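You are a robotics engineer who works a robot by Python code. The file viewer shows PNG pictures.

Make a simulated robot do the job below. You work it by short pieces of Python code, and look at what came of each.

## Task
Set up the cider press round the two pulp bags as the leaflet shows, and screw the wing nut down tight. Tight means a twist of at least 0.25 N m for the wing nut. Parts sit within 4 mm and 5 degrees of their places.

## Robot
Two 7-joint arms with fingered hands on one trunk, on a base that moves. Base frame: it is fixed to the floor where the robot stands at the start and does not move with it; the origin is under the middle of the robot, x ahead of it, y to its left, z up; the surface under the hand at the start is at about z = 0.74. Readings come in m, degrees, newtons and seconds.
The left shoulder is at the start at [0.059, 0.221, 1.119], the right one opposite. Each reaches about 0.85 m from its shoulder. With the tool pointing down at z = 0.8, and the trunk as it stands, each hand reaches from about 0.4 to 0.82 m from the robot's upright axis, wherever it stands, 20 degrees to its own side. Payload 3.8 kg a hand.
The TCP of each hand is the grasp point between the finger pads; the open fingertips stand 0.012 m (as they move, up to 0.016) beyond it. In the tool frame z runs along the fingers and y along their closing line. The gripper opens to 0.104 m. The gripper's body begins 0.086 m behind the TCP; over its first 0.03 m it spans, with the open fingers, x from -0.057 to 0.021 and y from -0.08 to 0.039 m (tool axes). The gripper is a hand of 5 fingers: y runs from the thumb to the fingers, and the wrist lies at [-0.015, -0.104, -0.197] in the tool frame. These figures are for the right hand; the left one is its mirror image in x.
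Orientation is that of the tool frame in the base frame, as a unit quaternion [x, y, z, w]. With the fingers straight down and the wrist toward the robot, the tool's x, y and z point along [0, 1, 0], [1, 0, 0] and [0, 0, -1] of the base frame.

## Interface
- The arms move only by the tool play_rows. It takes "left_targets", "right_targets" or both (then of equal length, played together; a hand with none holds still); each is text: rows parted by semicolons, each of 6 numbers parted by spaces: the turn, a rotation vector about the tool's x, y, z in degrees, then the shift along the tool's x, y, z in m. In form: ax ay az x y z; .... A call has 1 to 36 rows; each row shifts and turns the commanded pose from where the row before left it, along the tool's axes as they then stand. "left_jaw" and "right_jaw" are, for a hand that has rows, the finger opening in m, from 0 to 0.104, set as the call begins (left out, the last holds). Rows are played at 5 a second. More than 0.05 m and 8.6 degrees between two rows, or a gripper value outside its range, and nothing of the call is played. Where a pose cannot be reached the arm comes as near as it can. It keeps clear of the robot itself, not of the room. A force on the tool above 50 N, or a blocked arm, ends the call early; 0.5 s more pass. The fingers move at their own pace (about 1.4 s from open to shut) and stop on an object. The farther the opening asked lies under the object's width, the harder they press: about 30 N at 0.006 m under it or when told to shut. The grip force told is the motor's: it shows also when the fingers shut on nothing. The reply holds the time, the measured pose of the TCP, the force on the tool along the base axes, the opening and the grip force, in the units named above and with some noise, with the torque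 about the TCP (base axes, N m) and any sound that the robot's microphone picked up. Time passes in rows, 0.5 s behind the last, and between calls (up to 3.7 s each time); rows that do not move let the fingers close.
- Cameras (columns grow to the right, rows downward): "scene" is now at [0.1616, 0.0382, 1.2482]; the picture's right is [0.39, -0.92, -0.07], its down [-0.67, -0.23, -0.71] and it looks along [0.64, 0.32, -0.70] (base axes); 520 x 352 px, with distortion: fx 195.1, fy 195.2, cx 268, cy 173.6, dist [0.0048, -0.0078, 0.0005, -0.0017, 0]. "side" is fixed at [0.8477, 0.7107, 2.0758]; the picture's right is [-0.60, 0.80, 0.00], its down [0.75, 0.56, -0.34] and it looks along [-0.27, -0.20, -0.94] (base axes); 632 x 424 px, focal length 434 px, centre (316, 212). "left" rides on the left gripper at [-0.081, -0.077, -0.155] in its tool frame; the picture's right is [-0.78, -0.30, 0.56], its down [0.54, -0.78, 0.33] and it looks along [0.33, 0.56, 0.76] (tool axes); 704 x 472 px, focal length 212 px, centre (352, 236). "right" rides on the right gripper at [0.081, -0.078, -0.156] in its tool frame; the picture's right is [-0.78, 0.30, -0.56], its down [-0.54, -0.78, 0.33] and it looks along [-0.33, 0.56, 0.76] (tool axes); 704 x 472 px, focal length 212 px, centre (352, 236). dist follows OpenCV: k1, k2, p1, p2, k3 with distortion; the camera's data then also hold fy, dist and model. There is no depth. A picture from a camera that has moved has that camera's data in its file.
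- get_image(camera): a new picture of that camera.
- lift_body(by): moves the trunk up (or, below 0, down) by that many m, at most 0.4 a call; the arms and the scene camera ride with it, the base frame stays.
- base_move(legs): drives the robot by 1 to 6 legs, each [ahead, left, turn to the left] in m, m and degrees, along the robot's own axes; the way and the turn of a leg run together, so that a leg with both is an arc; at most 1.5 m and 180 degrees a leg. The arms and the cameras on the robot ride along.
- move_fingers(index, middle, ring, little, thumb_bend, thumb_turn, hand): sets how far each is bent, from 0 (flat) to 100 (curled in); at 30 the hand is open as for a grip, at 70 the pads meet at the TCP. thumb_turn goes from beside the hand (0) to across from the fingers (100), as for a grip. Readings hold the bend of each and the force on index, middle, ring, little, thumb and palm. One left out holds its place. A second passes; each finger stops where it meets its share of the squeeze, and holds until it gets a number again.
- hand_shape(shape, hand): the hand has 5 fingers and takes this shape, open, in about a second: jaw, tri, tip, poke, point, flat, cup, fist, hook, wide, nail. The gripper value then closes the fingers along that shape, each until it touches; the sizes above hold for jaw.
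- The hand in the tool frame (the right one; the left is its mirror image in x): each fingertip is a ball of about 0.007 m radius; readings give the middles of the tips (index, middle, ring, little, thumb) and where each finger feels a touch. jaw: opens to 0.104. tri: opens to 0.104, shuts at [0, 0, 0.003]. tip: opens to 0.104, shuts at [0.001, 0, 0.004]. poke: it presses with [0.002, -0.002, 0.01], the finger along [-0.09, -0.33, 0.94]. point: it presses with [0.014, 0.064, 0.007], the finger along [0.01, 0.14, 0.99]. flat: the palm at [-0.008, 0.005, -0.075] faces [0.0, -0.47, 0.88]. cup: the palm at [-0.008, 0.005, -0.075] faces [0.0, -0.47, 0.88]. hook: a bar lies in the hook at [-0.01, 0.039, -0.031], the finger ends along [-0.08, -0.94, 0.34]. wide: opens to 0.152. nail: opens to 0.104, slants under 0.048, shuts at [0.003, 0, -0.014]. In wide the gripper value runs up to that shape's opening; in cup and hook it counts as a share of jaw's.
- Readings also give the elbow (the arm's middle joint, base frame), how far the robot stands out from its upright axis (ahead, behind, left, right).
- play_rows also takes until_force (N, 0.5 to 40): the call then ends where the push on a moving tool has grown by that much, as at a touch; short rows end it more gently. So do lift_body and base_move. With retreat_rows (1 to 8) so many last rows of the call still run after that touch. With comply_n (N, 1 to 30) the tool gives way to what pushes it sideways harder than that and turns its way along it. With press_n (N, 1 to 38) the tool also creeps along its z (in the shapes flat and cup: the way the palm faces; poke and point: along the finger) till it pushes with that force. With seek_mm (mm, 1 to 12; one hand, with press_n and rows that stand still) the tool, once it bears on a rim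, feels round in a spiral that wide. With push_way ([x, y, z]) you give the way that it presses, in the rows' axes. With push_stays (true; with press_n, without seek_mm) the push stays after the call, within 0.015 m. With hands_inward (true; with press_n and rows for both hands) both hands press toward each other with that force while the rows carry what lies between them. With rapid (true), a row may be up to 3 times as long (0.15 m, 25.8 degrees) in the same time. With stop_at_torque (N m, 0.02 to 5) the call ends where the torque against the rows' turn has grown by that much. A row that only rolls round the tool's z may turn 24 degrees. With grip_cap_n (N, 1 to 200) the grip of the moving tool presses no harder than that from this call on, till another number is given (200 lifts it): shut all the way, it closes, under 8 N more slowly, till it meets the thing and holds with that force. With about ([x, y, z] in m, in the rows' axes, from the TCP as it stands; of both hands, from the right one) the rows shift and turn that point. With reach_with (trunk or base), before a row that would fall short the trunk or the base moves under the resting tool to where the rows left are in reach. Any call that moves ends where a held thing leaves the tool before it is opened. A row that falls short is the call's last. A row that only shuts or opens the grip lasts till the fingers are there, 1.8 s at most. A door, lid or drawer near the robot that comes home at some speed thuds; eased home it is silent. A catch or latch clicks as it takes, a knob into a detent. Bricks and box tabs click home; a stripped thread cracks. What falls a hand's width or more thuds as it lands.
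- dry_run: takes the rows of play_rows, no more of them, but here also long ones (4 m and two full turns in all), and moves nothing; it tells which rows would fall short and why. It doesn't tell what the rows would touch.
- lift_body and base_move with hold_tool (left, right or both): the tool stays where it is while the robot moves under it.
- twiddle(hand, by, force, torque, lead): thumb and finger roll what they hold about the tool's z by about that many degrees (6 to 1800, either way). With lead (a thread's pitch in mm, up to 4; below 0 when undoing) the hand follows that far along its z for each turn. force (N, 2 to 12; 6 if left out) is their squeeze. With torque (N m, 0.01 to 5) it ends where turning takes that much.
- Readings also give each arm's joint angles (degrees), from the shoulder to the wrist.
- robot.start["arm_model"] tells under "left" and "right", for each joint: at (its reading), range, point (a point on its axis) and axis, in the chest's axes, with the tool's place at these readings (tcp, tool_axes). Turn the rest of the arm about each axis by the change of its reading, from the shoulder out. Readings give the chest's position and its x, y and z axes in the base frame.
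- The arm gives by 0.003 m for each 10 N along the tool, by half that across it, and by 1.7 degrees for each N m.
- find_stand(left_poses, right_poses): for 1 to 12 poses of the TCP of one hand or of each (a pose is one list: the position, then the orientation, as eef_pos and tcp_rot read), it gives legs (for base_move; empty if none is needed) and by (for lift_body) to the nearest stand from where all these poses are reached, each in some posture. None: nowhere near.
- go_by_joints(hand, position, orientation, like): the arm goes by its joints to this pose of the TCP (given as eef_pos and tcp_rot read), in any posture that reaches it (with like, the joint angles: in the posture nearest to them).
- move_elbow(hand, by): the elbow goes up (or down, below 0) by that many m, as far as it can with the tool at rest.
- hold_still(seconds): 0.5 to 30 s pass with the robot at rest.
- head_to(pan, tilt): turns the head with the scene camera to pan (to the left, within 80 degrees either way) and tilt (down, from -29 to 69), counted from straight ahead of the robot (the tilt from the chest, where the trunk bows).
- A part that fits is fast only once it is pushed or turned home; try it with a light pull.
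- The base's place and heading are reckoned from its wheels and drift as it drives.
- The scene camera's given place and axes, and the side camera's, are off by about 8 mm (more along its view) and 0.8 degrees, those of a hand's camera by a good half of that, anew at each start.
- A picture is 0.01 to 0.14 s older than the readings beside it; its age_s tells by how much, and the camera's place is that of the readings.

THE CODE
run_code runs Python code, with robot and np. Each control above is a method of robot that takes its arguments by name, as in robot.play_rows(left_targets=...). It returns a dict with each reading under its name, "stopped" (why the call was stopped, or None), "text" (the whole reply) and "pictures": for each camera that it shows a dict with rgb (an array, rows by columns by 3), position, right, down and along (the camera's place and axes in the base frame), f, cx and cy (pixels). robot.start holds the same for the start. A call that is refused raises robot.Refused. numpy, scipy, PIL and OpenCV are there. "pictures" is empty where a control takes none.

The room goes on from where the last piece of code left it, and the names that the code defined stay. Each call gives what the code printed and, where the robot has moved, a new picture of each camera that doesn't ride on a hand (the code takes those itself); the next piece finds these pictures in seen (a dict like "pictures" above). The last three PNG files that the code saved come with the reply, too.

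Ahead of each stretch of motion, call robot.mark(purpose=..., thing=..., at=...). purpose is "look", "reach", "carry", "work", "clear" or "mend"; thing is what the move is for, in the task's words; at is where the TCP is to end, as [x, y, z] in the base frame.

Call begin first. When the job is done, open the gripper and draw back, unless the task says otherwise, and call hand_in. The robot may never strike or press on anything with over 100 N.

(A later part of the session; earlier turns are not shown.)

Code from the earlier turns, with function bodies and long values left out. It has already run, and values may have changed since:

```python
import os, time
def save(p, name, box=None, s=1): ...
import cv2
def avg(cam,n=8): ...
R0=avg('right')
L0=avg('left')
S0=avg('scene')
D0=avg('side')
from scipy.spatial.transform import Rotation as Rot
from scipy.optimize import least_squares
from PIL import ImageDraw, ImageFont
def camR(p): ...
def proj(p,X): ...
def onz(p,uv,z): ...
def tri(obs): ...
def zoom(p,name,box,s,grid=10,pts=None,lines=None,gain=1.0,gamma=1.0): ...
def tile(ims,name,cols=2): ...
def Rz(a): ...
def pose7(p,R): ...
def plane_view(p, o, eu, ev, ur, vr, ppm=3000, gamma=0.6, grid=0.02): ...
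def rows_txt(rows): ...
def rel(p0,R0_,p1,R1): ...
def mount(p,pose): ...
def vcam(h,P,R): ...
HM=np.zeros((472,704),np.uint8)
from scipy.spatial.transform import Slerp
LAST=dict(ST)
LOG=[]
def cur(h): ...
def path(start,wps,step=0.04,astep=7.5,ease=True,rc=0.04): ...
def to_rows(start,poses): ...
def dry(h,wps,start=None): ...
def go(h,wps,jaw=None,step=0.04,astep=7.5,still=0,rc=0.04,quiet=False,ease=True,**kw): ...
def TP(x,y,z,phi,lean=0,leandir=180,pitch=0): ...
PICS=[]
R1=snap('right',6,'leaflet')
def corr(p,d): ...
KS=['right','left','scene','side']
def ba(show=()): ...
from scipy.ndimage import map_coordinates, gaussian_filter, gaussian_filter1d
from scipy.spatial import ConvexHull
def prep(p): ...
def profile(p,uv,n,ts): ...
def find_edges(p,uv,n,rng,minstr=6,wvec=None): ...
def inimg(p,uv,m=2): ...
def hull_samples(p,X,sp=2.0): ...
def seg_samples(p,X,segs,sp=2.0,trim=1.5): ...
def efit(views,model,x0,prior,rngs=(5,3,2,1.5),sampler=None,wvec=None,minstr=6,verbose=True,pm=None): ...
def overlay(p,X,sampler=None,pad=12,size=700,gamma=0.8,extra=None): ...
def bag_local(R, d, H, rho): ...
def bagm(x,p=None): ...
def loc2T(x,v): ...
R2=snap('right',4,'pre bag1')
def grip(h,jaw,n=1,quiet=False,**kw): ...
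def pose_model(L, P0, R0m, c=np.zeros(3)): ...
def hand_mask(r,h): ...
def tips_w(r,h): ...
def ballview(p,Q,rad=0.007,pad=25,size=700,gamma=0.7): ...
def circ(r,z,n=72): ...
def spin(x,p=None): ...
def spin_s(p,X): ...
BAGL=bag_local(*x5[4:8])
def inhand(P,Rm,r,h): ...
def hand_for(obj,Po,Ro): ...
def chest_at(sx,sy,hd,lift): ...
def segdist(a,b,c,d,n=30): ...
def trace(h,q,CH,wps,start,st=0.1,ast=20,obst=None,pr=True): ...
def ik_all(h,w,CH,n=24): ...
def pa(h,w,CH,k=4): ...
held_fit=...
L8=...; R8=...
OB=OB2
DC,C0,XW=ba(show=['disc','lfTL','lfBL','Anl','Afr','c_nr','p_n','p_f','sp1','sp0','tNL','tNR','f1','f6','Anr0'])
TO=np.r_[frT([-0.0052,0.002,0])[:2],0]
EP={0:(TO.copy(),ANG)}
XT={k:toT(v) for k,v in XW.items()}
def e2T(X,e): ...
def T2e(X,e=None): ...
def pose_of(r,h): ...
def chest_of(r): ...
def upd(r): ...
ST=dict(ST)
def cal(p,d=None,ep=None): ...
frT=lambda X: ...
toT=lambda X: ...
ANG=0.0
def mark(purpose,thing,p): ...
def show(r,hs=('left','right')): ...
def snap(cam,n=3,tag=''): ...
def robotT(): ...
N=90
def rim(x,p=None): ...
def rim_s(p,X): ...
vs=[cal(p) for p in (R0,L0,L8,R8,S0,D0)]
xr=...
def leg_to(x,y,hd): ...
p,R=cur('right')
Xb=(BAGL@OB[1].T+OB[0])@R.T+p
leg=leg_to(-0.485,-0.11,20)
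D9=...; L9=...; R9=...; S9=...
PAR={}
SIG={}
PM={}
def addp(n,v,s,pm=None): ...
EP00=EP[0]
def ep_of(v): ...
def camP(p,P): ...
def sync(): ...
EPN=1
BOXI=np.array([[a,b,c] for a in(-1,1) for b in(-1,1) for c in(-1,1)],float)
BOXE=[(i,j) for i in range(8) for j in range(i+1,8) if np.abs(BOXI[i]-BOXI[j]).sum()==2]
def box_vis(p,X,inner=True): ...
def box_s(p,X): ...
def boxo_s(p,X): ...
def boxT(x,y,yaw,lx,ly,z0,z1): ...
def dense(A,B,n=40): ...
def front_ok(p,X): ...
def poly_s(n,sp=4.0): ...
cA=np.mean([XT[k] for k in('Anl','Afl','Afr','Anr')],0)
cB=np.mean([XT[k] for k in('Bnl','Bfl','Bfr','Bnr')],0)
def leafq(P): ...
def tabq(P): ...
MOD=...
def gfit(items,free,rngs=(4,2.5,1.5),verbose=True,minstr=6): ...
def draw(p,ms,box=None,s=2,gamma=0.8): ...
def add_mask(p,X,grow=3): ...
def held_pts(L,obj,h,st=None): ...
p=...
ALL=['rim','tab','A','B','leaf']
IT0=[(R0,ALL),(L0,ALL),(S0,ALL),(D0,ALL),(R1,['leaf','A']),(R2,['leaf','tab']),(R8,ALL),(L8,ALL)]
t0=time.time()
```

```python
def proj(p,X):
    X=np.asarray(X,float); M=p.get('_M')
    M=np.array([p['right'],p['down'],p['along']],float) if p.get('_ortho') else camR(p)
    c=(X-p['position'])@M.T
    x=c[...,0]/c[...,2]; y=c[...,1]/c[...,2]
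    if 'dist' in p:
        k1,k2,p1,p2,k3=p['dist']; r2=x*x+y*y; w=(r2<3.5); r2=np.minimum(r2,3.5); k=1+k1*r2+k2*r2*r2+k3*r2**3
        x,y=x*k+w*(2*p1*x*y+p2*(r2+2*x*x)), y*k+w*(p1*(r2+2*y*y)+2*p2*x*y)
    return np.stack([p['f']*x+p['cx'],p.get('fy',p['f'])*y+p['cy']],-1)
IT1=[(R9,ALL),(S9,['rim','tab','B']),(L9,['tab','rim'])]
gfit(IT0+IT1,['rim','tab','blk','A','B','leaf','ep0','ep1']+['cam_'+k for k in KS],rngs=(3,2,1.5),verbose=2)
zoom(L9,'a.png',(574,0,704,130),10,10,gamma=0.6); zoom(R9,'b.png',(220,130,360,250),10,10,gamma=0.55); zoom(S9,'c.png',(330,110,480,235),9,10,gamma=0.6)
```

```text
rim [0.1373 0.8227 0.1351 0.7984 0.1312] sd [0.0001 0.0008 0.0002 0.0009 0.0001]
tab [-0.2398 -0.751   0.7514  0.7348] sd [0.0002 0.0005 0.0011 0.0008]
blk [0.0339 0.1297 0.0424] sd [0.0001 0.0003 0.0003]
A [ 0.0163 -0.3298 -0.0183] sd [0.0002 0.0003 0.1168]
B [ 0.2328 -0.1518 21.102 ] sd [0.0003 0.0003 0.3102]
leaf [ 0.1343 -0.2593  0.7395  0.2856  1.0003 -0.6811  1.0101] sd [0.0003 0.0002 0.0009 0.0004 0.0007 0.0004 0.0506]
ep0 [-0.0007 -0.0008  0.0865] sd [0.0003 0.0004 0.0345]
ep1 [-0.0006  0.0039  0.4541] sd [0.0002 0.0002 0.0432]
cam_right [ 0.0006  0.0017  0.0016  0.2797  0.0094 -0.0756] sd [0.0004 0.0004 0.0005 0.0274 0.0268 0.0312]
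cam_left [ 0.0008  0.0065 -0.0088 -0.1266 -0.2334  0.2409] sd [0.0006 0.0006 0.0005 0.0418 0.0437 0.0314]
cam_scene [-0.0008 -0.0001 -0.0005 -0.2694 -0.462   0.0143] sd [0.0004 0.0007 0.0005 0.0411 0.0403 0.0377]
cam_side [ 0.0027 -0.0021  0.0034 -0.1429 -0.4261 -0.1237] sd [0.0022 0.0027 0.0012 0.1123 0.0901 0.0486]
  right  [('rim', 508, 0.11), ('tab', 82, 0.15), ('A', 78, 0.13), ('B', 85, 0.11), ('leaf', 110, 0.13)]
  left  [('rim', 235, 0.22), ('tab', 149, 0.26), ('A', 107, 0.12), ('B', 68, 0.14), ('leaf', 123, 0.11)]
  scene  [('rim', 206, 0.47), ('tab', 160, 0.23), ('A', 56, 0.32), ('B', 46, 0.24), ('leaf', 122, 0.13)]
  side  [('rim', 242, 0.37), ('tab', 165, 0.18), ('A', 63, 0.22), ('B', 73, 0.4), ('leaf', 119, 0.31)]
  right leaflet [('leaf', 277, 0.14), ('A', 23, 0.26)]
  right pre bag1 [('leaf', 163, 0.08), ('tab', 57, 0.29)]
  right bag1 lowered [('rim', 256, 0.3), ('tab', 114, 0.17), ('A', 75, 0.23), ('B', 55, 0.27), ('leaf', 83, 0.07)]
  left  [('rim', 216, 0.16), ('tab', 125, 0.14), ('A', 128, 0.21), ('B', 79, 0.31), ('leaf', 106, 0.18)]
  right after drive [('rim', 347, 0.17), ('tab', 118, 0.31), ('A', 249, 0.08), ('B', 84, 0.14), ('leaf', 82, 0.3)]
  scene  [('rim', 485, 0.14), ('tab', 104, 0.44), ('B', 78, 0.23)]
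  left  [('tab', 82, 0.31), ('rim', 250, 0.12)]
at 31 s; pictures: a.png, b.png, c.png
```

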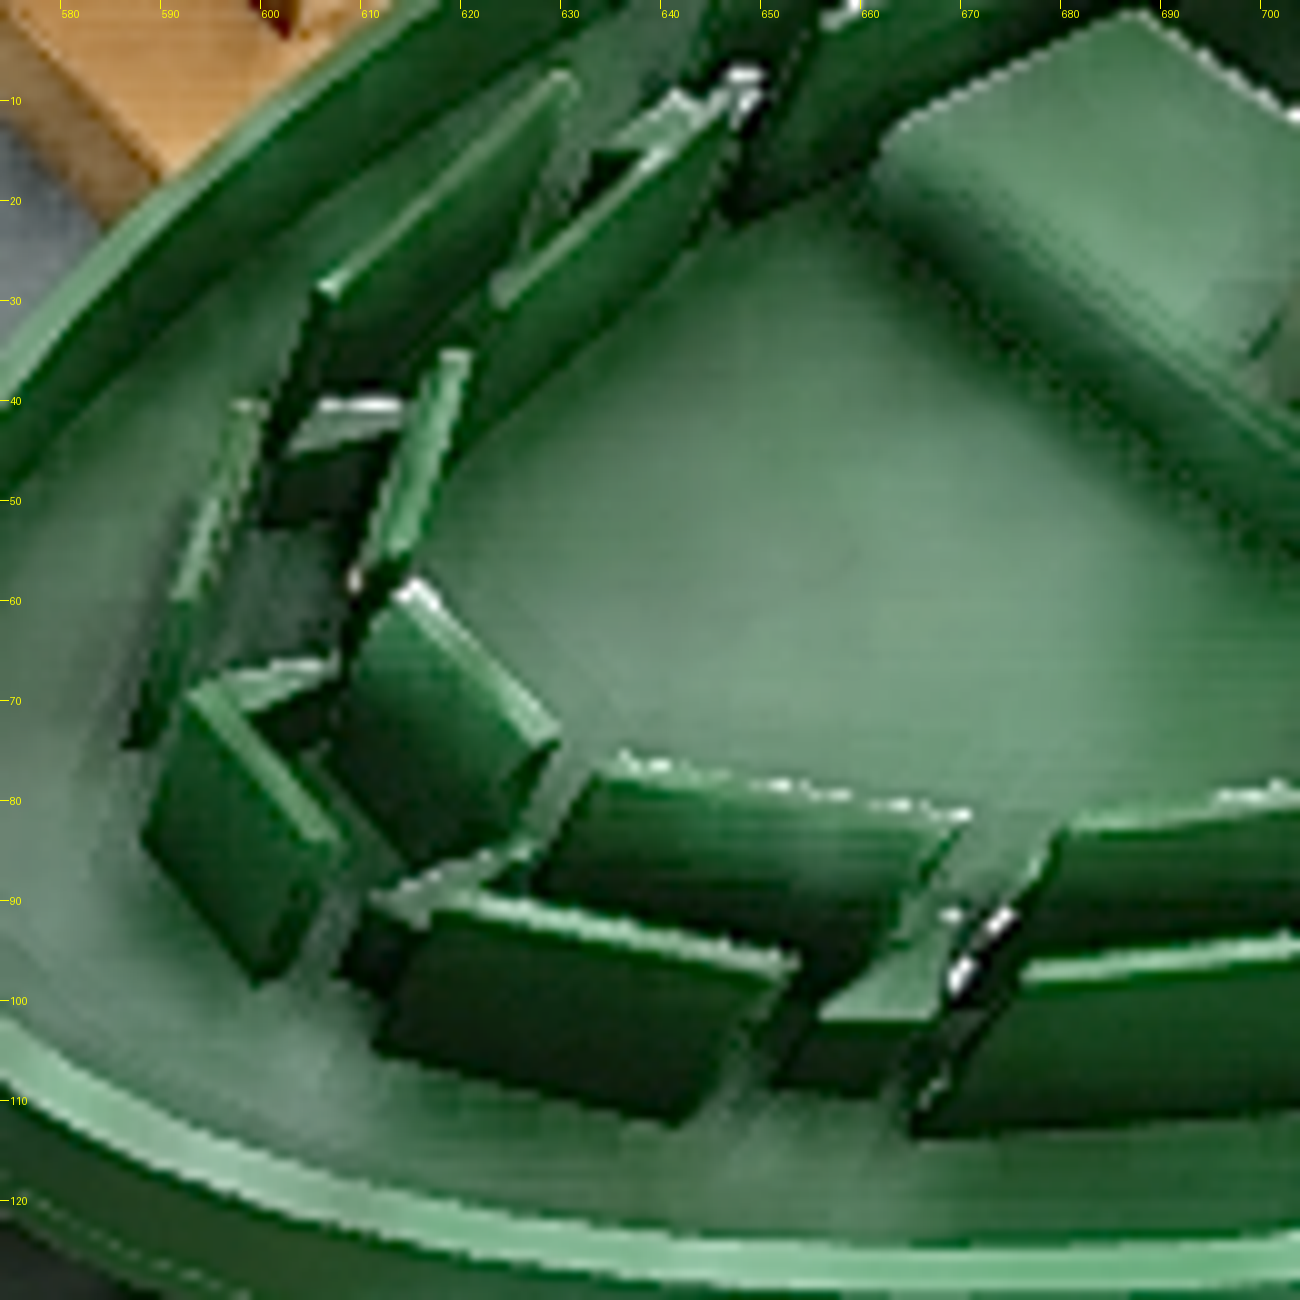

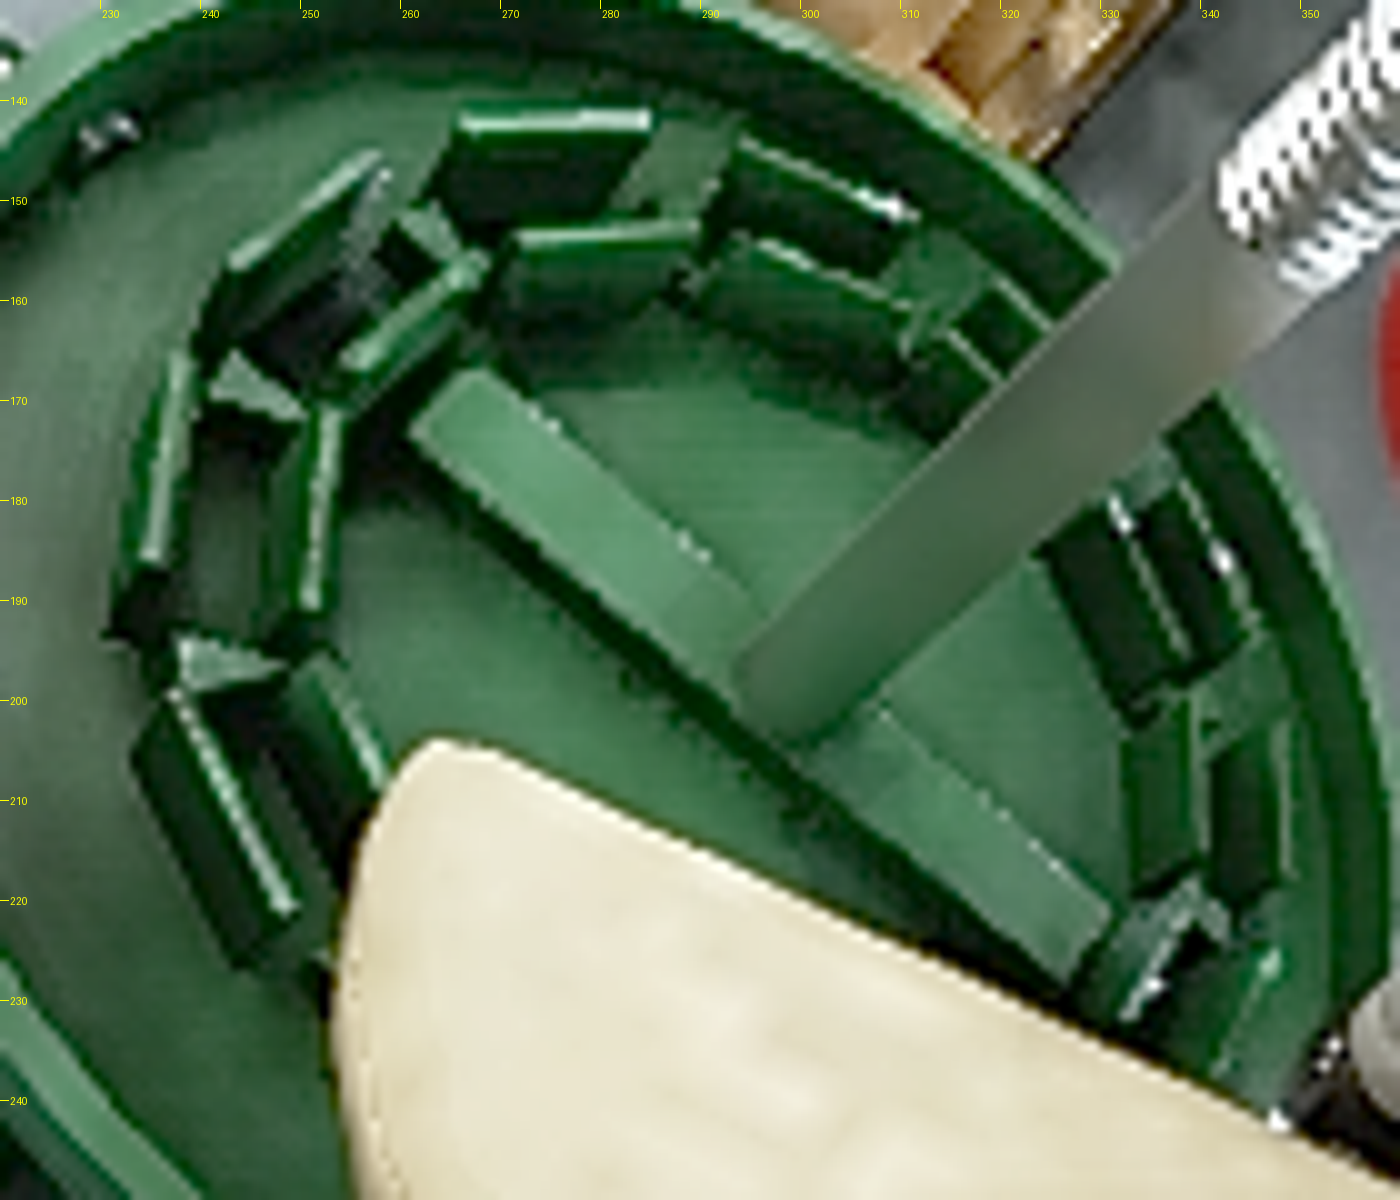

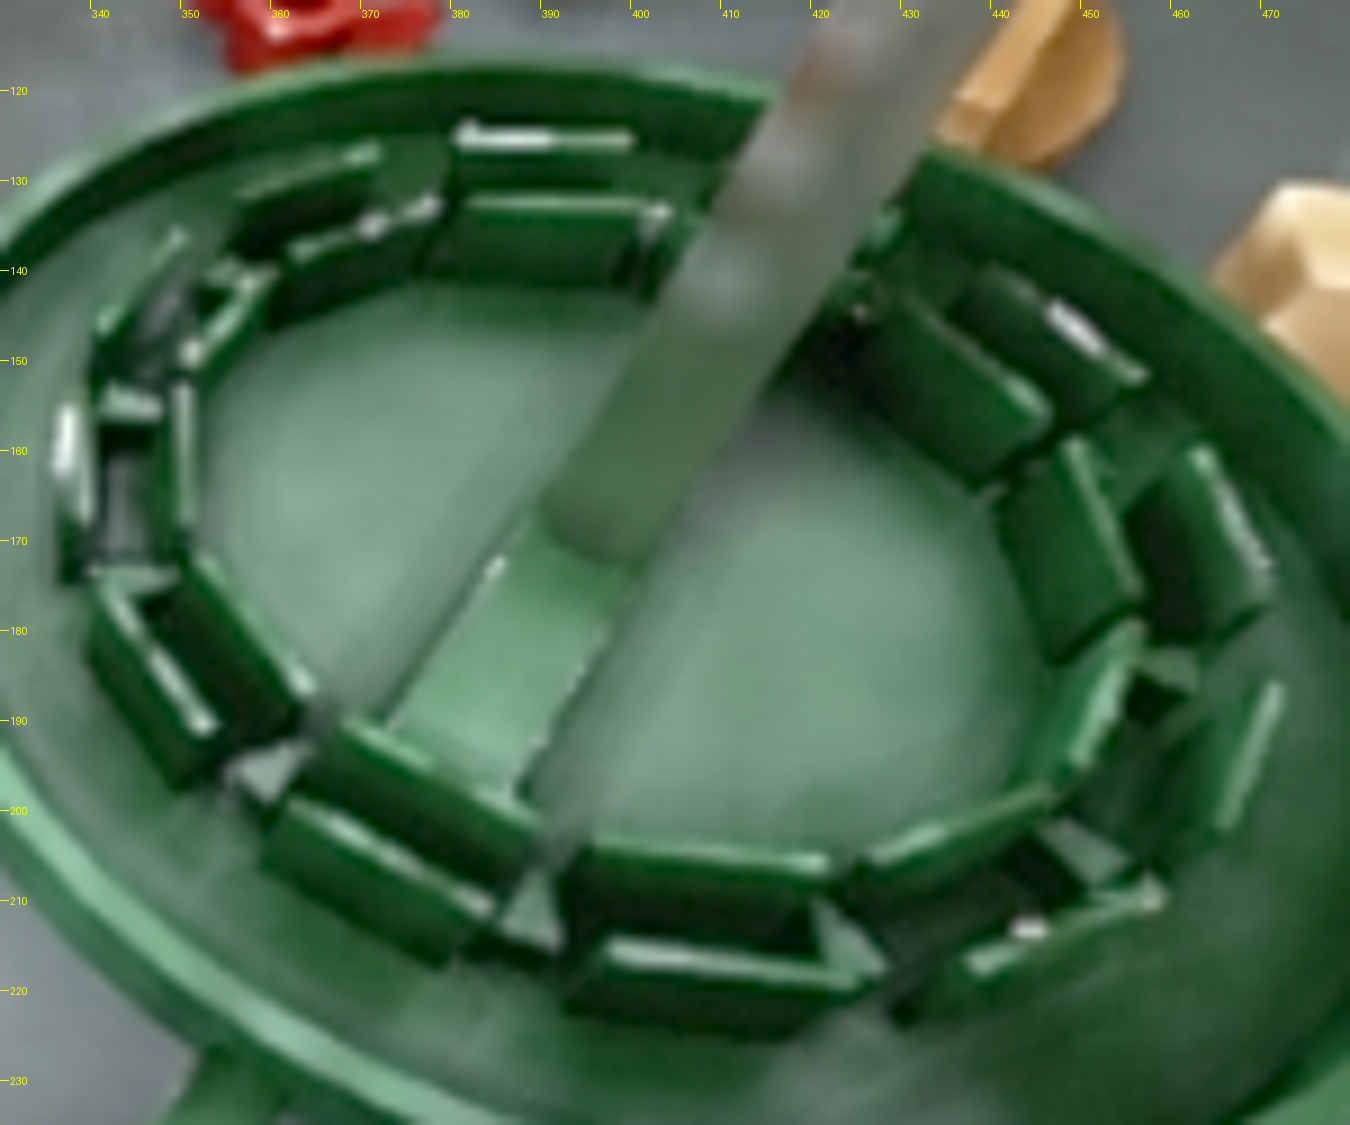

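```python
from scipy.optimize import minimize
def ridge_pts(r,z,yaw,hw=0.013):
    return np.vstack([dense([r,-hw,z],[r,hw,z],9)@Rz(yaw+30*k).T for k in range(12)])
vsr=[cal(p) for p in (R9,S9,L9,R0,L8,L0)]
for v in vsr:
    g=v['rgb'][...,1].astype(np.float32); g=np.minimum(g,np.percentile(g,85)); v['_r']=gaussian_filter(g,0.5)-gaussian_filter(g,1.6)
def rscore(r,z,yaw,vv=None):
    s=0
    for v in vv or vsr:
        uv=proj(v,ridge_pts(r,z,yaw)); ok=inimg(v,uv); s+=map_coordinates(v['_r'],[uv[ok,1]-.5,uv[ok,0]-.5],order=3,prefilter=False).sum()
    return s
for r0 in (0.078,0.098):
    o=minimize(lambda x:-rscore(x[0]/1e3,x[1]/1e3,x[2]),[r0*1e3,828,0],method='Nelder-Mead',options=dict(initial_simplex=np.array([[r0*1e3,828,0]]*4)+np.vstack([np.zeros(3),np.eye(3)])))
    print(o.x,o.fun)
def tri2(*a):
    X,e=tri([(cal(p),np.array(uv,float)) for p,uv in a]); return X.round(4),np.hypot(*X[:2]).round(4),e
# rib corners, wedge corners, wall feet
print('rib',onz(cal(R9),(220+412/10,130+432/10),0.817),onz(cal(R9),(220+482/10,130+367/10),0.817),onz(cal(R9),(220+1113/10,130+912/10),0.817),onz(cal(L9),(574+87.5,15.0),0.817),onz(cal(L9),(574+113.5,1.0),0.817))
for z in (0.803,0.806,0.809):
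    print(z,'outer foot',onz(cal(L9),(574+37.2,104.8),z),onz(cal(L9),(574+68,112.7),z),' inner foot',onz(cal(L9),(574+47,44.5),z),onz(cal(L9),(574+70.5,24.5),z),onz(cal(S9),(330+1058/9,110+662/9),z))
for z in (0.814,0.817,0.82):
    print(z,'wedge',onz(cal(L9),(574+81.7,101.7),z),onz(cal(L9),(574+94,101.9),z),onz(cal(R9),(220+17.8,130+63.8),z),onz(cal(R9),(220+18.3,130+69.2),z),onz(cal(R9),(220+29,130+66.5),z))
# staves
def stavebox(x,y,yaw=0,z0=0.775): return boxT(x,y,yaw,PAR['stv'][0],PAR['stv'][1],z0,PAR['stv'][2])
addp('stv',[0.012,0.036,0.916],[.002,.002,.002]); addp('rack',[-0.1305,-0.0505,0.2205,0.06,0],[.003,.003,.003,.0005,1])
RACK=[(row,k) for row in (0,1) for k in range(6)]
def rack_xy(P,row,k):
    r=P['rack']; return (Rz(r[4])@np.array([r[row],k*r[3],0]))[:2]+[0,r[2]]
def rack_pts(P): return np.vstack([boxT(*rack_xy(P,*s),P['rack'][4],P['stv'][0],P['stv'][1],0.775,P['stv'][2]) for s in RACK])
def ray_box_hit(o,Q,B,eps=0.0008):
    c=B.mean(0); A=np.array([B[4]-B[0],B[2]-B[0],B[1]-B[0]]); h=np.linalg.norm(A,axis=1)/2; A=A/(2*h[:,None])
    oo=A@(o-c); d=(Q-o)@A.T; d[np.abs(d)<1e-9]=1e-9; h=h+eps
    t1=(-h-oo)/d; t2=(h-oo)/d; lo=np.minimum(t1,t2).max(1); hi=np.maximum(t1,t2).min(1)
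    return (lo<hi)&(lo<1)&(hi>0)
def boxes_s(p,X):
    I=[];J=[];T=[]; n=len(X)//8
    for b in range(n):
        B=X[8*b:8*b+8]
        if not front_ok(p,B).all(): continue
        segs=[(i,j) for i,j in box_vis(p,B) if not (BOXI[i,2]<0 and BOXI[j,2]<0)]
        i,j,t=seg_samples(p,B,segs,3.0); Q=B[i]*(1-t[:,None])+B[j]*t[:,None]; ok=np.ones(len(i),bool)
        for a in range(n):
            if a!=b: ok&=~ray_box_hit(p['position'],Q,X[8*a:8*a+8],0.002)
        I+=list(i[ok]+8*b);J+=list(j[ok]+8*b);T+=list(t[ok])
    return np.array(I,int),np.array(J,int),np.array(T)
boxes_s.__name__='s'
MOD['rack']=(rack_pts,boxes_s)
gfit([(p,['rack']) for p in (L9,S9,R9,L0,D0,S0)],['stv','rack'],rngs=(2.5,1.5,1.2),verbose=2)
draw(L9,['rack'],(310,80,570,270),5.4).save('a.png'); draw(S9,['rack'],(140,50,310,200),7).save('b.png')
```

```text
[ 78.2071 828.9009   0.8283] -10642.478515625
[ 98.5373 828.9059   0.8607] -12283.890625
rib [-0.0683 -0.0101  0.817 ] [-0.0682  0.0089  0.817 ] [0.0701 0.0092 0.817 ] [0.0652 0.0141 0.817 ] [ 0.0669 -0.0081  0.817 ]
0.803 outer foot [-0.0333  0.0936  0.803 ] [-0.0632  0.077   0.803 ]  inner foot [0.0628 0.0483 0.803 ] [0.0782 0.0196 0.803 ] [ 0.0277 -0.0768  0.803 ]
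0.806 outer foot [-0.0356  0.0952  0.806 ] [-0.0652  0.0787  0.806 ]  inner foot [0.0597 0.0503 0.806 ] [0.075  0.0218 0.806 ] [ 0.0247 -0.0761  0.806 ]
0.809 outer foot [-0.0379  0.0968  0.809 ] [-0.0672  0.0804  0.809 ]  inner foot [0.0567 0.0522 0.809 ] [0.0718 0.024  0.809 ] [ 0.0217 -0.0754  0.809 ]
0.814 wedge [-0.0621  0.0689  0.814 ] [-0.0686  0.0619  0.814 ] [-0.07   -0.0625  0.814 ] [-0.0645 -0.0688  0.814 ] [-0.0573 -0.0547  0.814 ]
0.817 wedge [-0.0642  0.0707  0.817 ] [-0.0707  0.0638  0.817 ] [-0.0696 -0.0641  0.817 ] [-0.0642 -0.0704  0.817 ] [-0.057  -0.0565  0.817 ]
0.82 wedge [-0.0663  0.0726  0.82  ] [-0.0727  0.0657  0.82  ] [-0.0691 -0.0658  0.82  ] [-0.0638 -0.072   0.82  ] [-0.0567 -0.0582  0.82  ]
stv [0.0128 0.0374 0.9125] sd [0.0001 0.0002 0.0002]
rack [-0.1304 -0.0504  0.2201  0.0601 -0.0463] sd [0.0001 0.0002 0.0001 0.0001 0.0399]
  left  [('rack', 588, 0.22)]
  scene  [('rack', 467, 0.22)]
  right after drive [('rack', 356, 0.22)]
  left  [('rack', 201, 0.17)]
  side  [('rack', 229, 0.48)]
  scene  [('rack', 296, 0.49)]
at 31 s; pictures: a.png, b.png
```

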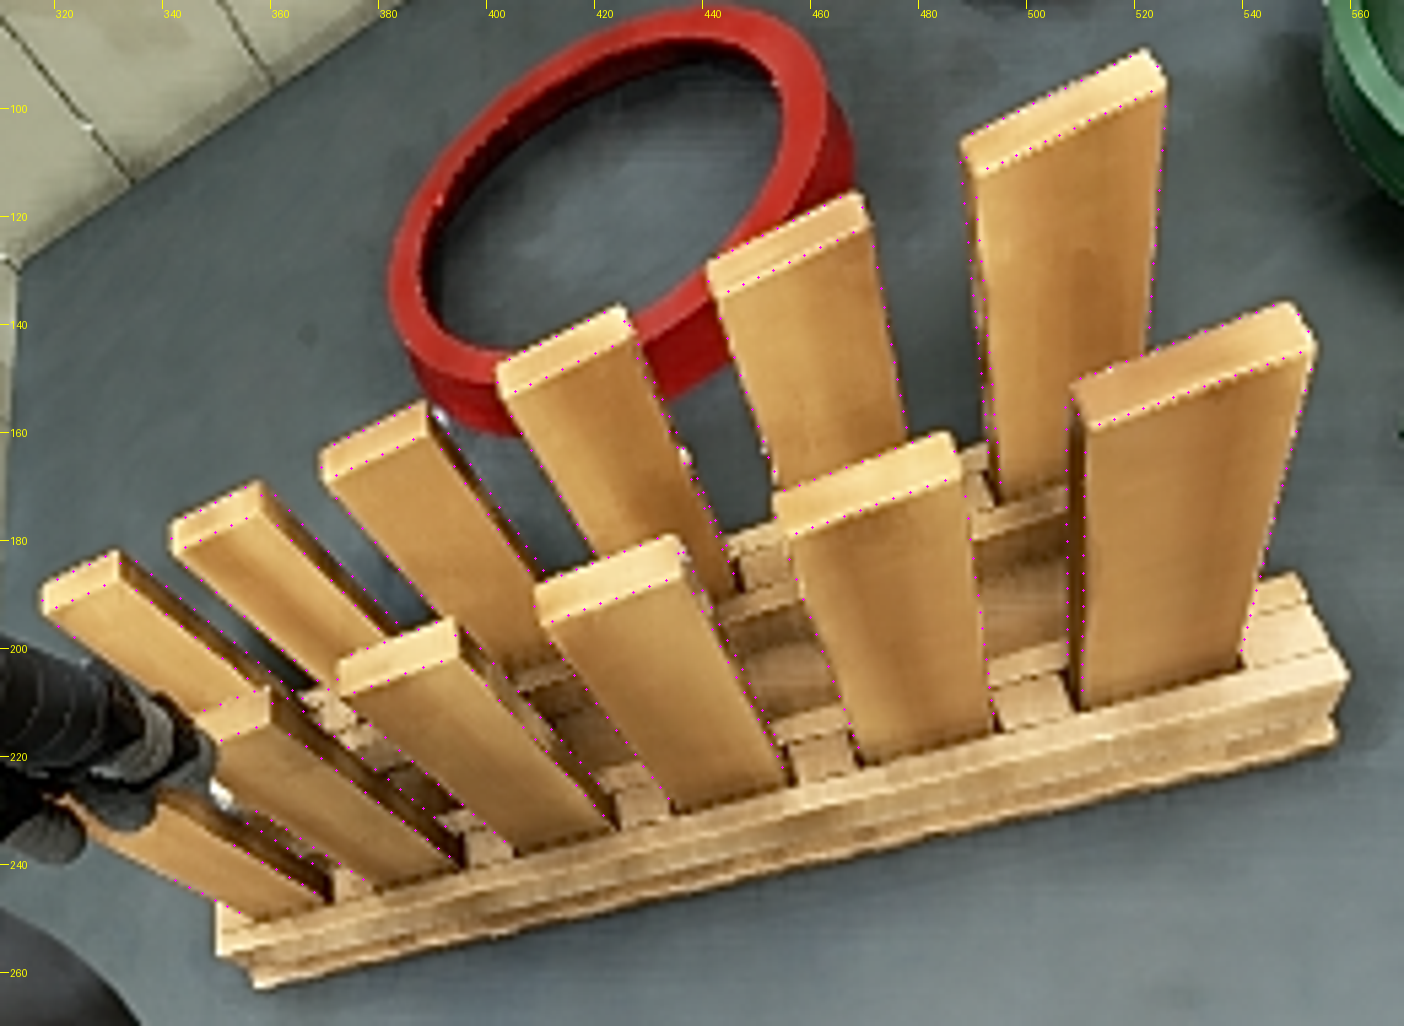

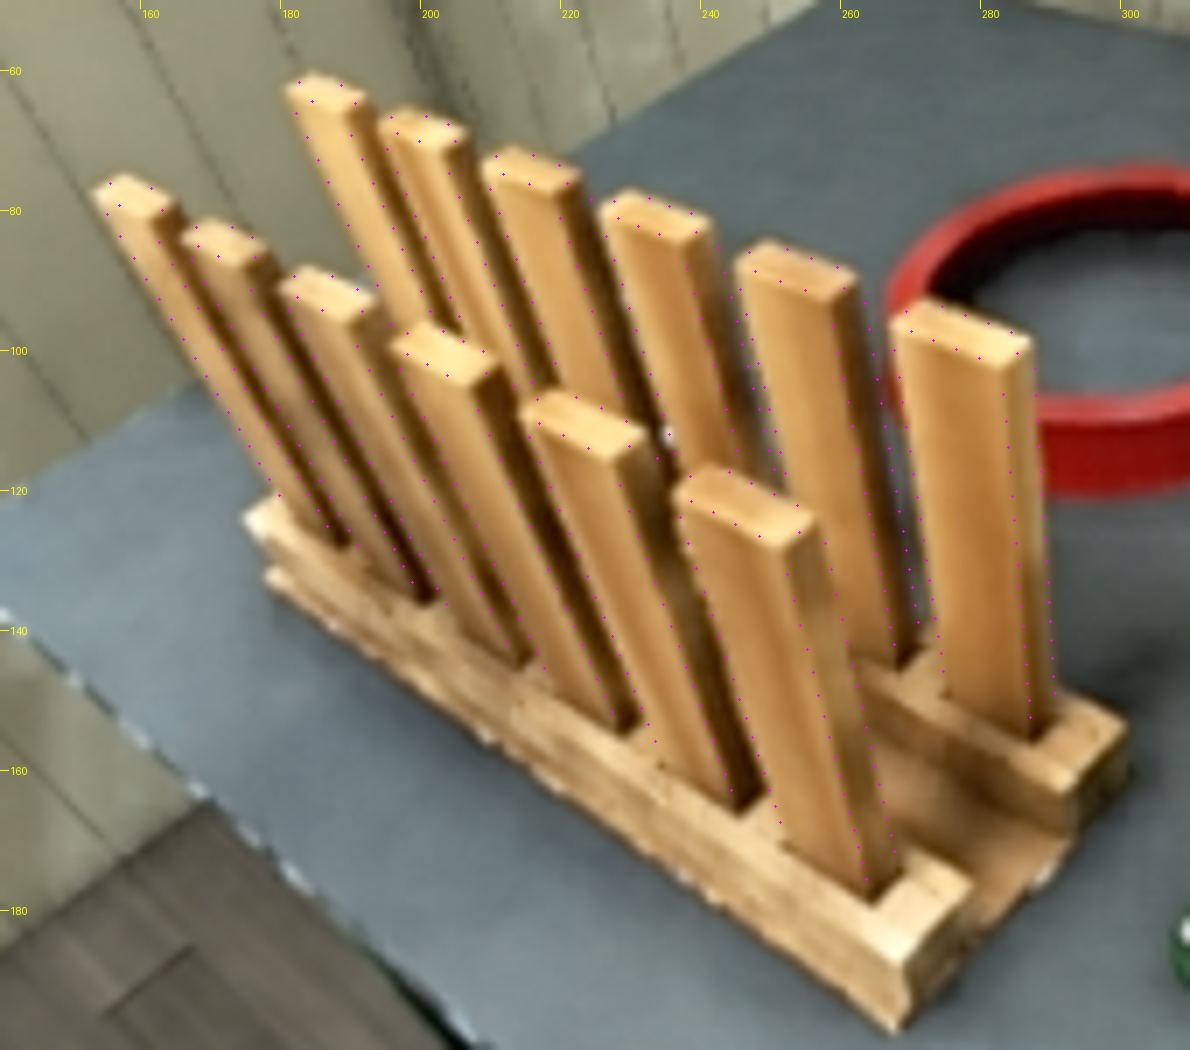

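```python
PY=0.85; RP=Rz(PY); ZF=0.8065
OB,Xf,(Pb,Rb)=held_fit([cal(dict(R9,mask=hand_mask(R9['state'],'right'))),cal(D9)],BAGL,OB,'right',None,np.array([-0.03,0.026,0.08]),0.001)
print((tips_w(LAST,'right')-Pb)@Rb)
pre=hand_for(OB,RP@[0.001,-0.021,ZF+0.005+0.038],Rz(180+PY)); fin=hand_for(OB,RP@[0.0,-0.014,ZF+0.005],Rz(180+PY))
p,R=cur('right'); mid=(np.array([0.04,-0.09,0.955]),Slerp([0,1],Rot.from_matrix([R,pre[1]]))(0.6).as_matrix())
print(trace('right',np.radians(LAST['right_joint angles']),chest_of(LAST),[mid,pre,fin],cur('right'),pr=False),fin)
low=min(((BAGL@OB[1].T+OB[0])@w[1].T+w[0])[:,2].min() for w in path(cur('right'),[mid,pre],0.025)); print(low)
t=dry('right',[mid,pre,fin]); print(t)
if t.startswith('every') and low>0.838:
    mark('carry','right pulp bag',fin[0])
    r=go('right',[mid,pre],step=0.025,astep=6,still=1)
    R10=snap('right',3,'bag1 over pocket'); S10=snap('scene',3); D10=snap('side',3)
    vs=[cal(p) for p in (R10,S10,D10)]
    OB2,Xf,(Pb,Rb)=held_fit(vs,BAGL,OB,'right',None,np.array([-0.03,0.026,0.08]),0.0015)
    print(Pb,Rot.from_matrix(Rb@Rz(180+PY).T).as_rotvec(degrees=True)); print(tips_w(LAST,'right'))
    tile([overlay(v,Xf,pad=40,gamma=0.7) for v in vs],'a.png')
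```

```text
fit [-0.0008  0.0003  0.0004  0.0859  0.1301  0.2222] 
 sd [0.0003 0.0003 0.0004 0.2001 0.2825 0.2388] 
 res [(124, 0.14), (72, 0.37)]
[[-0.0228 -0.0029  0.0839]
 [-0.0374 -0.0036  0.0773]
 [-0.0546 -0.0042  0.0732]
 [-0.0738 -0.0044  0.0787]
 [-0.0343  0.0565  0.08  ]]
(array([ 2.0453,  0.8585, -1.5757,  1.5987, -0.7896,  1.3025,  2.6169]), np.float64(0.0), 19, np.float64(0.189)) (array([ 0.0316, -0.034 ,  0.8959]), array([[-0.9135, -0.1052, -0.393 ],
       [-0.108 ,  0.994 , -0.0151],
       [ 0.3923,  0.0287, -0.9194]]))
0.849573160564056
every row is in reach
right T [ 0.0323 -0.0424  0.9345] phi 96.1 z [-0.388 -0.014 -0.921] F [-0.8  0.9 -6.2] M [ 0.03 -0.15  0.01] w 0.0333 g 29.8
   q [105.4, 46.9, -68.0, 89.9, -54.8, 85.7, 157.8] ff [16.5, 8.6, 3.5, 1.9, 28.9, 0.0] bend [57.0, 58.0, 59.0, 61.0, 55.0, 100.0] elbow [-0.043 -0.397  0.999]
t 33.0 | right joints allow a turn about the tool's z of: [10.0, -60.0]
fit [ 0.0009  0.0007  0.0008  1.1699 -1.5027  0.3397] 
 sd [0.0003 0.0001 0.0002 0.1342 0.293  0.1311] 
 res [(121, 0.6), (158, 0.19), (61, 0.23)]
[ 0.0042 -0.0201  0.8506] [ 1.2803 -1.7974  0.4297]
[[ 0.0231 -0.019   0.9337]
 [ 0.0382 -0.0182  0.9275]
 [ 0.0554 -0.0173  0.9235]
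 [ 0.0746 -0.0169  0.9291]
 [ 0.0361 -0.0784  0.9301]]
at 33 s; pictures: scene, side, a.png
```

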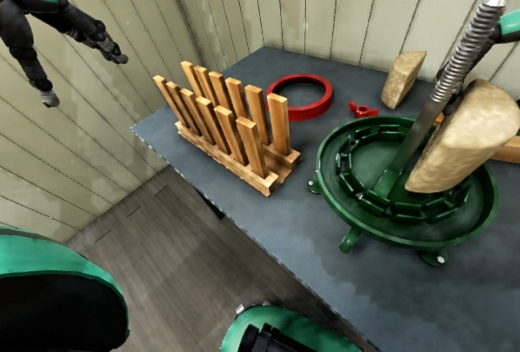

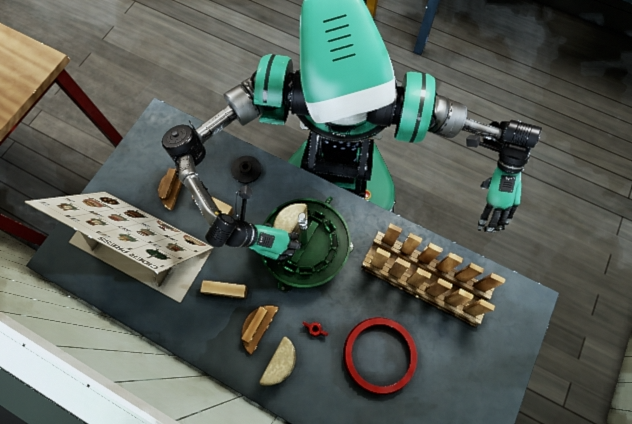

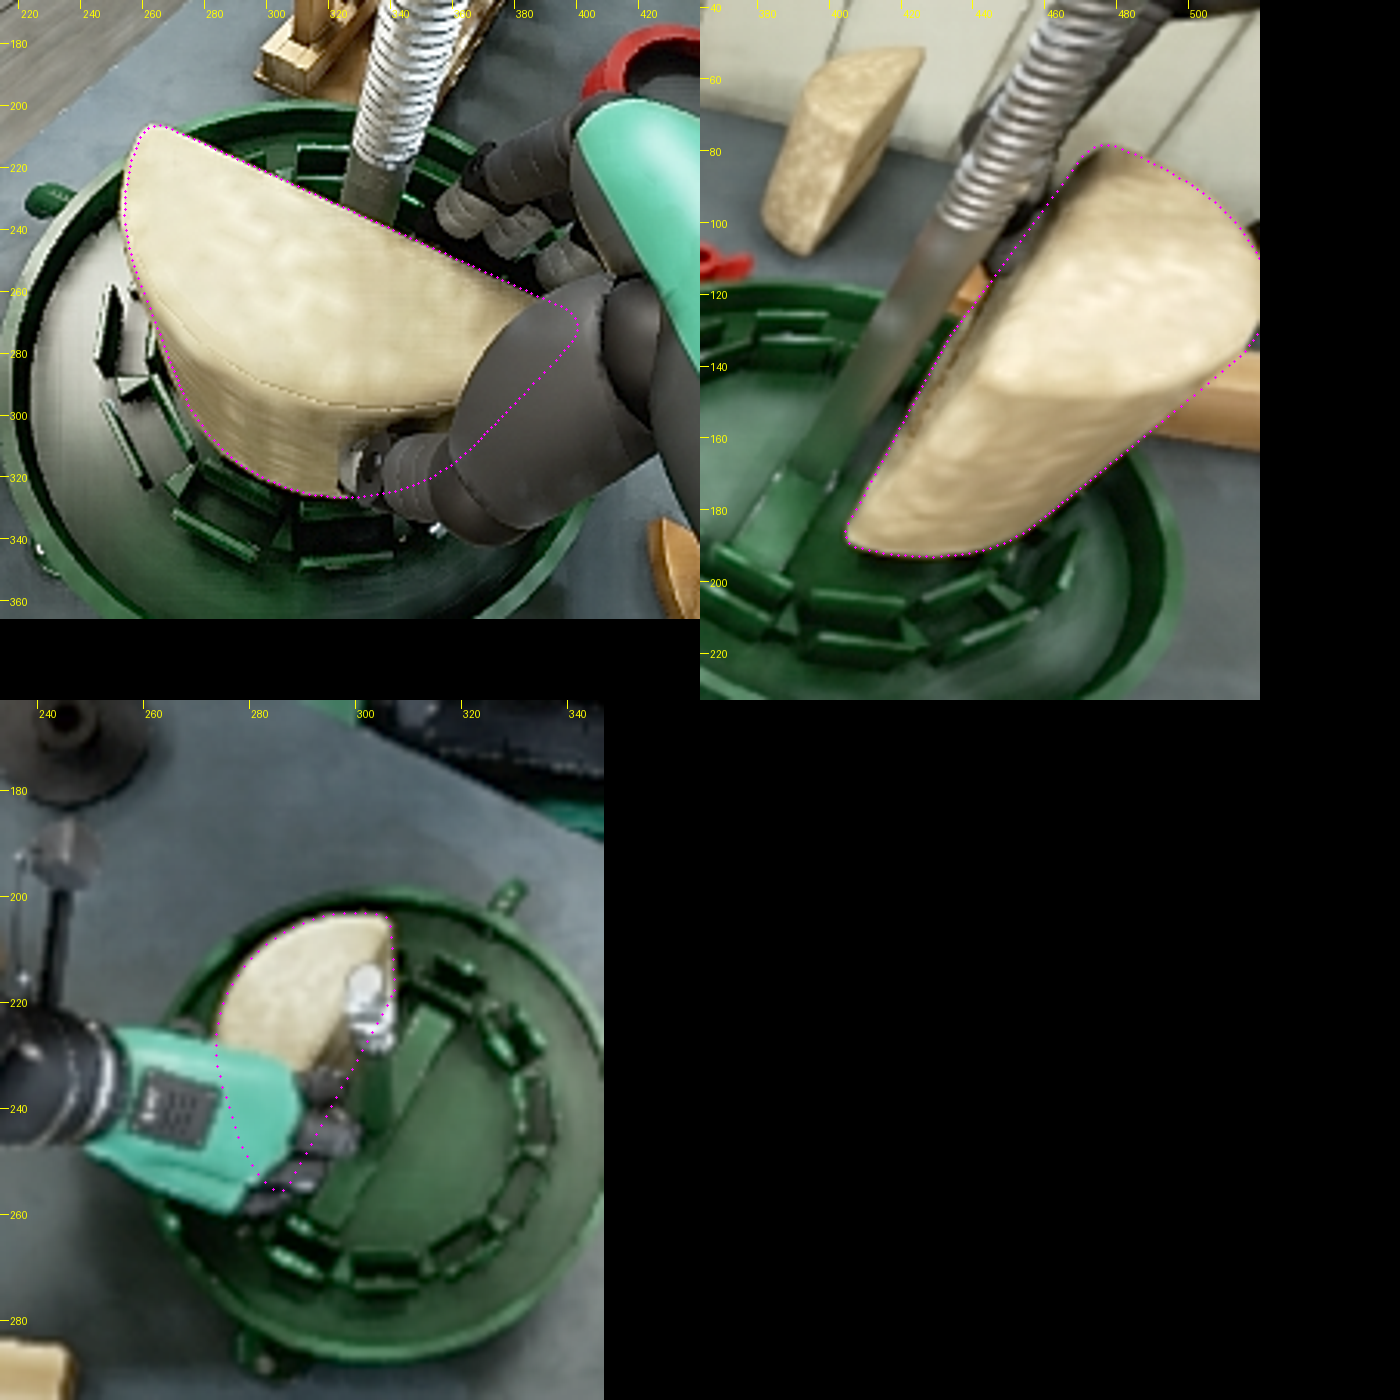

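```python
OB=OB2
fin=hand_for(OB,RP@[0.0,-0.0145,ZF+0.005],Rz(180+PY))
print(dry('right',[fin]))
r=go('right',[(fin[0]+[0,0,0.026],fin[1]),(fin[0]+[0,0,-0.006],fin[1])],step=0.005,rc=0.002,until_force=6,ease=False)
R11=snap('right',3,'bag1 down'); S11=snap('scene',3); D11=snap('side',3)
vs=[cal(p) for p in (R11,S11,D11)]
OB2,Xf,(Pb,Rb)=held_fit(vs,BAGL,OB,'right',None,np.array([-0.03,0.026,0.08]),0.0015)
print(Pb,Rot.from_matrix(Rb@Rz(180+PY).T).as_rotvec(degrees=True)); print(tips_w(LAST,'right'))
tile([overlay(v,Xf,pad=40,gamma=0.7) for v in vs],'a.png')
```

```text
every row is in reach
STOPPED: stopped in row 10 (right hand): the force on the tool changed by as much as was asked; the commanded pose now lies on the row's line, as far along as the tool got
right T [ 0.0316 -0.0352  0.893 ] phi 95.7 z [-0.423 -0.03  -0.906] F [-1.   0.2 -3.4] M [ 0.04 -0.12  0.04] w 0.0331 g 29.8
   q [101.5, 46.6, -69.9, 90.2, -56.2, 83.1, 156.6] ff [17.1, 8.8, 4.3, 0.7, 29.8, 0.1] bend [57.0, 58.0, 59.0, 62.0, 55.0, 100.0] elbow [-0.041 -0.394  0.985]
t 35.8 | right joints allow a turn about the tool's z of: [10.0, -60.0] / stopped in row 10 (right hand): the force on the tool changed by as much as was asked; the commanded pose now lies on the row's line, as far along as the tool got
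fit [-0.0027 -0.0022  0.0011  0.025  -2.9641 -1.624 ] 
 sd [0.0003 0.0002 0.0002 0.1913 0.3971 0.214 ] 
 res [(119, 0.54), (149, 0.38), (58, 0.46)]
[ 0.0027 -0.0158  0.8094] [ 0.101  -2.6148 -1.6018]
[[ 0.0225 -0.0118  0.892 ]
 [ 0.0385 -0.0117  0.8847]
 [ 0.0547 -0.0115  0.8809]
 [ 0.0738 -0.0101  0.8855]
 [ 0.0334 -0.0718  0.8902]]
at 36 s; pictures: scene, side, a.png
```

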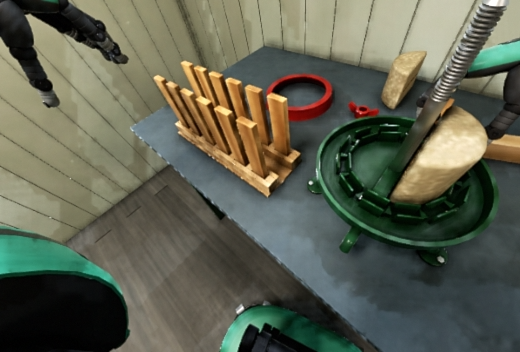

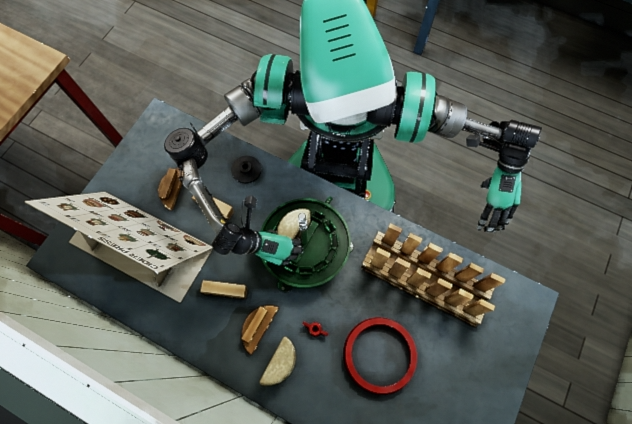

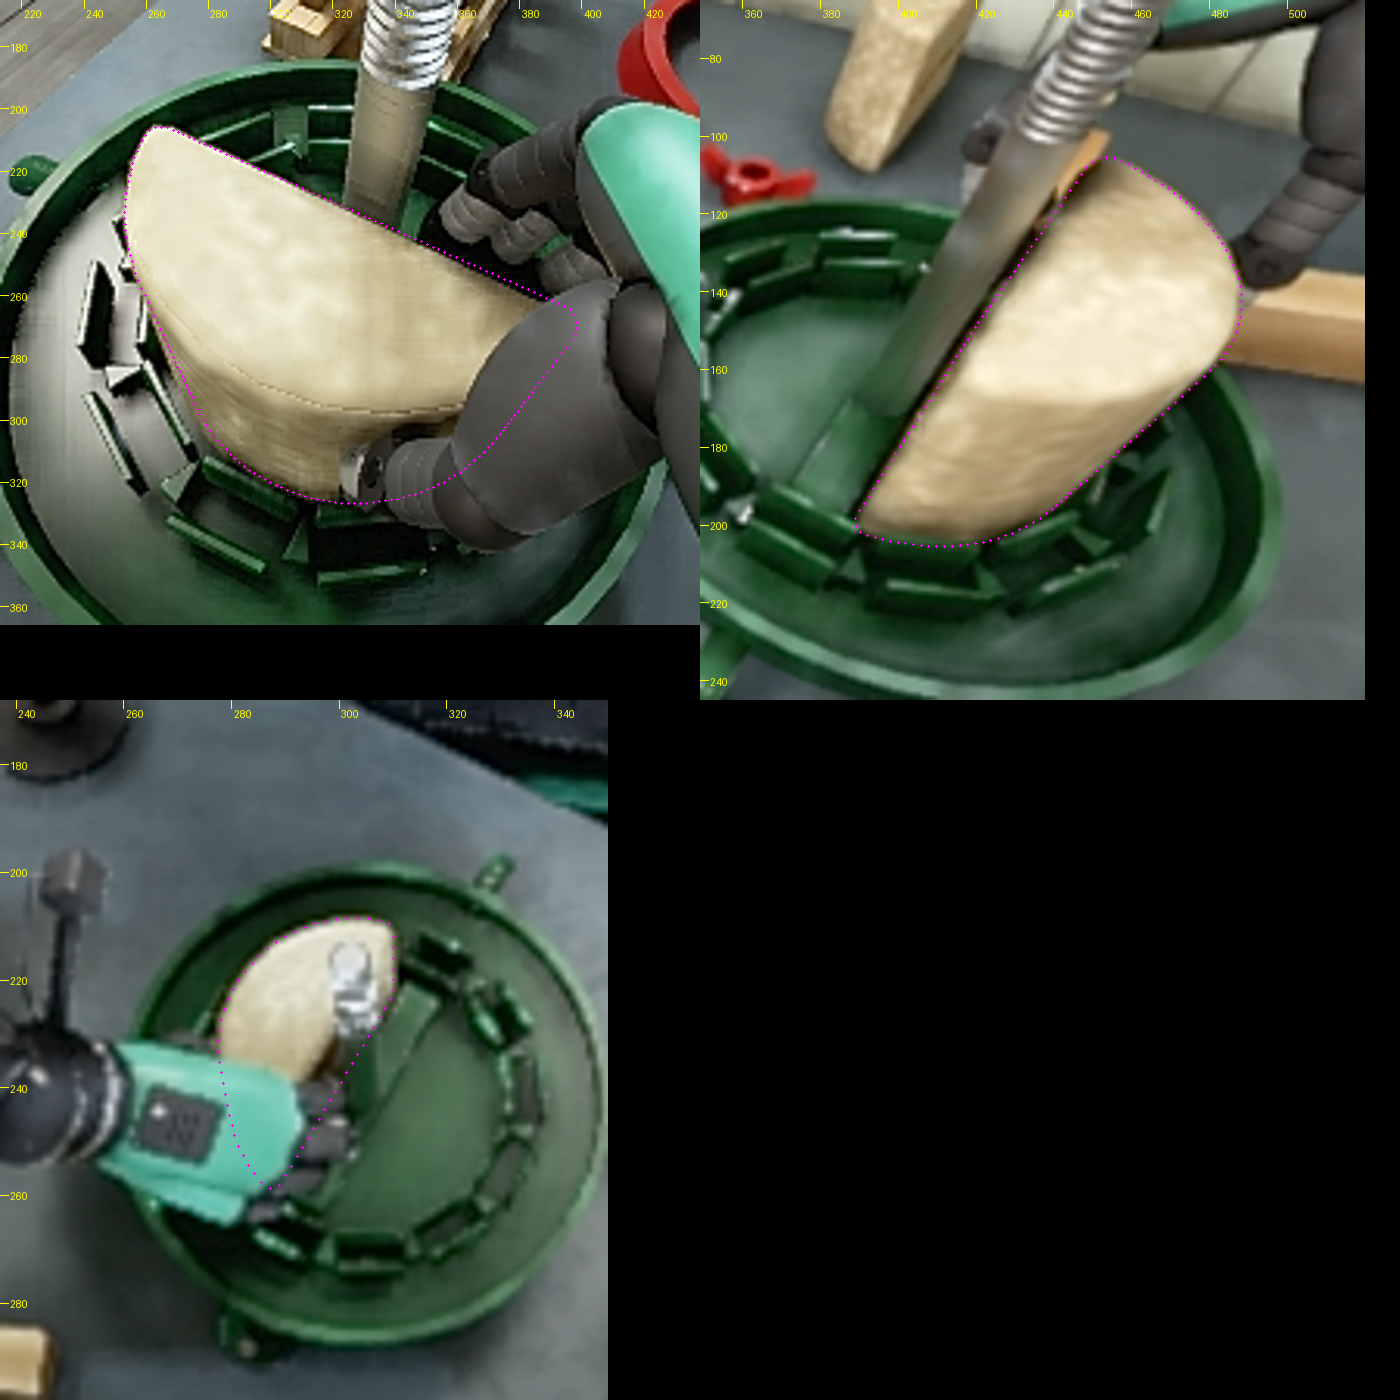

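```python
def objX(L,v): return L@Rot.from_rotvec(np.radians([v[3],v[4],0])).as_matrix().T@np.eye(3) if False else (L@Rz(v[5]).T)@Rot.from_rotvec(np.radians([v[3],v[4],0])).as_matrix().T+v[:3]
def obj_pose(v): return v[:3].copy(),Rot.from_rotvec(np.radians([v[3],v[4],0])).as_matrix()@Rz(v[5])
def above_s(z):
    def smp(p,X):
        i,j,t=hull_samples(p,X); Q=X[i]*(1-t[:,None])+X[j]*t[:,None]; k=Q[:,2]>z; return i[k],j[k],t[k]
    return smp
def keyed(p,sp=0.0007,sr=0.1):
    if 'key' not in p:
        p['key']='pic%d'%id(p); addp(p['key'],np.zeros(6),[sp]*3+[np.radians(sr)]*3)
    return p['key']
addp('bag1',[0.001,-0.015,0.811,0,0,180.8],[.004,.004,.002,2,2,3])
MOD['bag1']=(lambda P:objX(BAGL,P['bag1']),above_s(0.835))
def split(p,X,grow=3):
    q=dict(p); add_mask(q,X,grow); return q
def rimv(p,*Xs):
    keyed(p); q=dict(p)
    for X in Xs: add_mask(q,X)
    return q
gfit([(rimv(R11,Xf),['rim']),(rimv(S11,Xf),['rim']),(R11,['bag1']),(S11,['bag1'])],['bag1',R11['key'],S11['key']],rngs=(3,2,1.5),verbose=2)
tile([draw(R11,['bag1','rim'],(200,170,420,370),3.3),draw(S11,['bag1','rim'],(310,60,510,260),3.3)],'a.png')
```

```text
bag1 [  0.0026  -0.0166   0.809   -0.6615  -0.43   179.3939] sd [0.0007 0.0006 0.0004 0.504  0.6922 0.45  ]
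pic140612106572160 [ 0.0024  0.0002  0.0005 -0.0451  0.0979  0.048 ] sd [0.0003 0.0004 0.0001 0.067  0.0696 0.0902]
pic140612103657600 [ 0.0001  0.     -0.0001  0.005  -0.0046  0.0233] sd [0.0004 0.0005 0.0004 0.0684 0.0642 0.0821]
  right bag1 down [('rim', 549, 0.12)]
  scene  [('rim', 399, 0.13)]
  right bag1 down [('bag1', 87, 0.13)]
  scene  [('bag1', 80, 0.27)]
at 36 s; pictures: a.png
```

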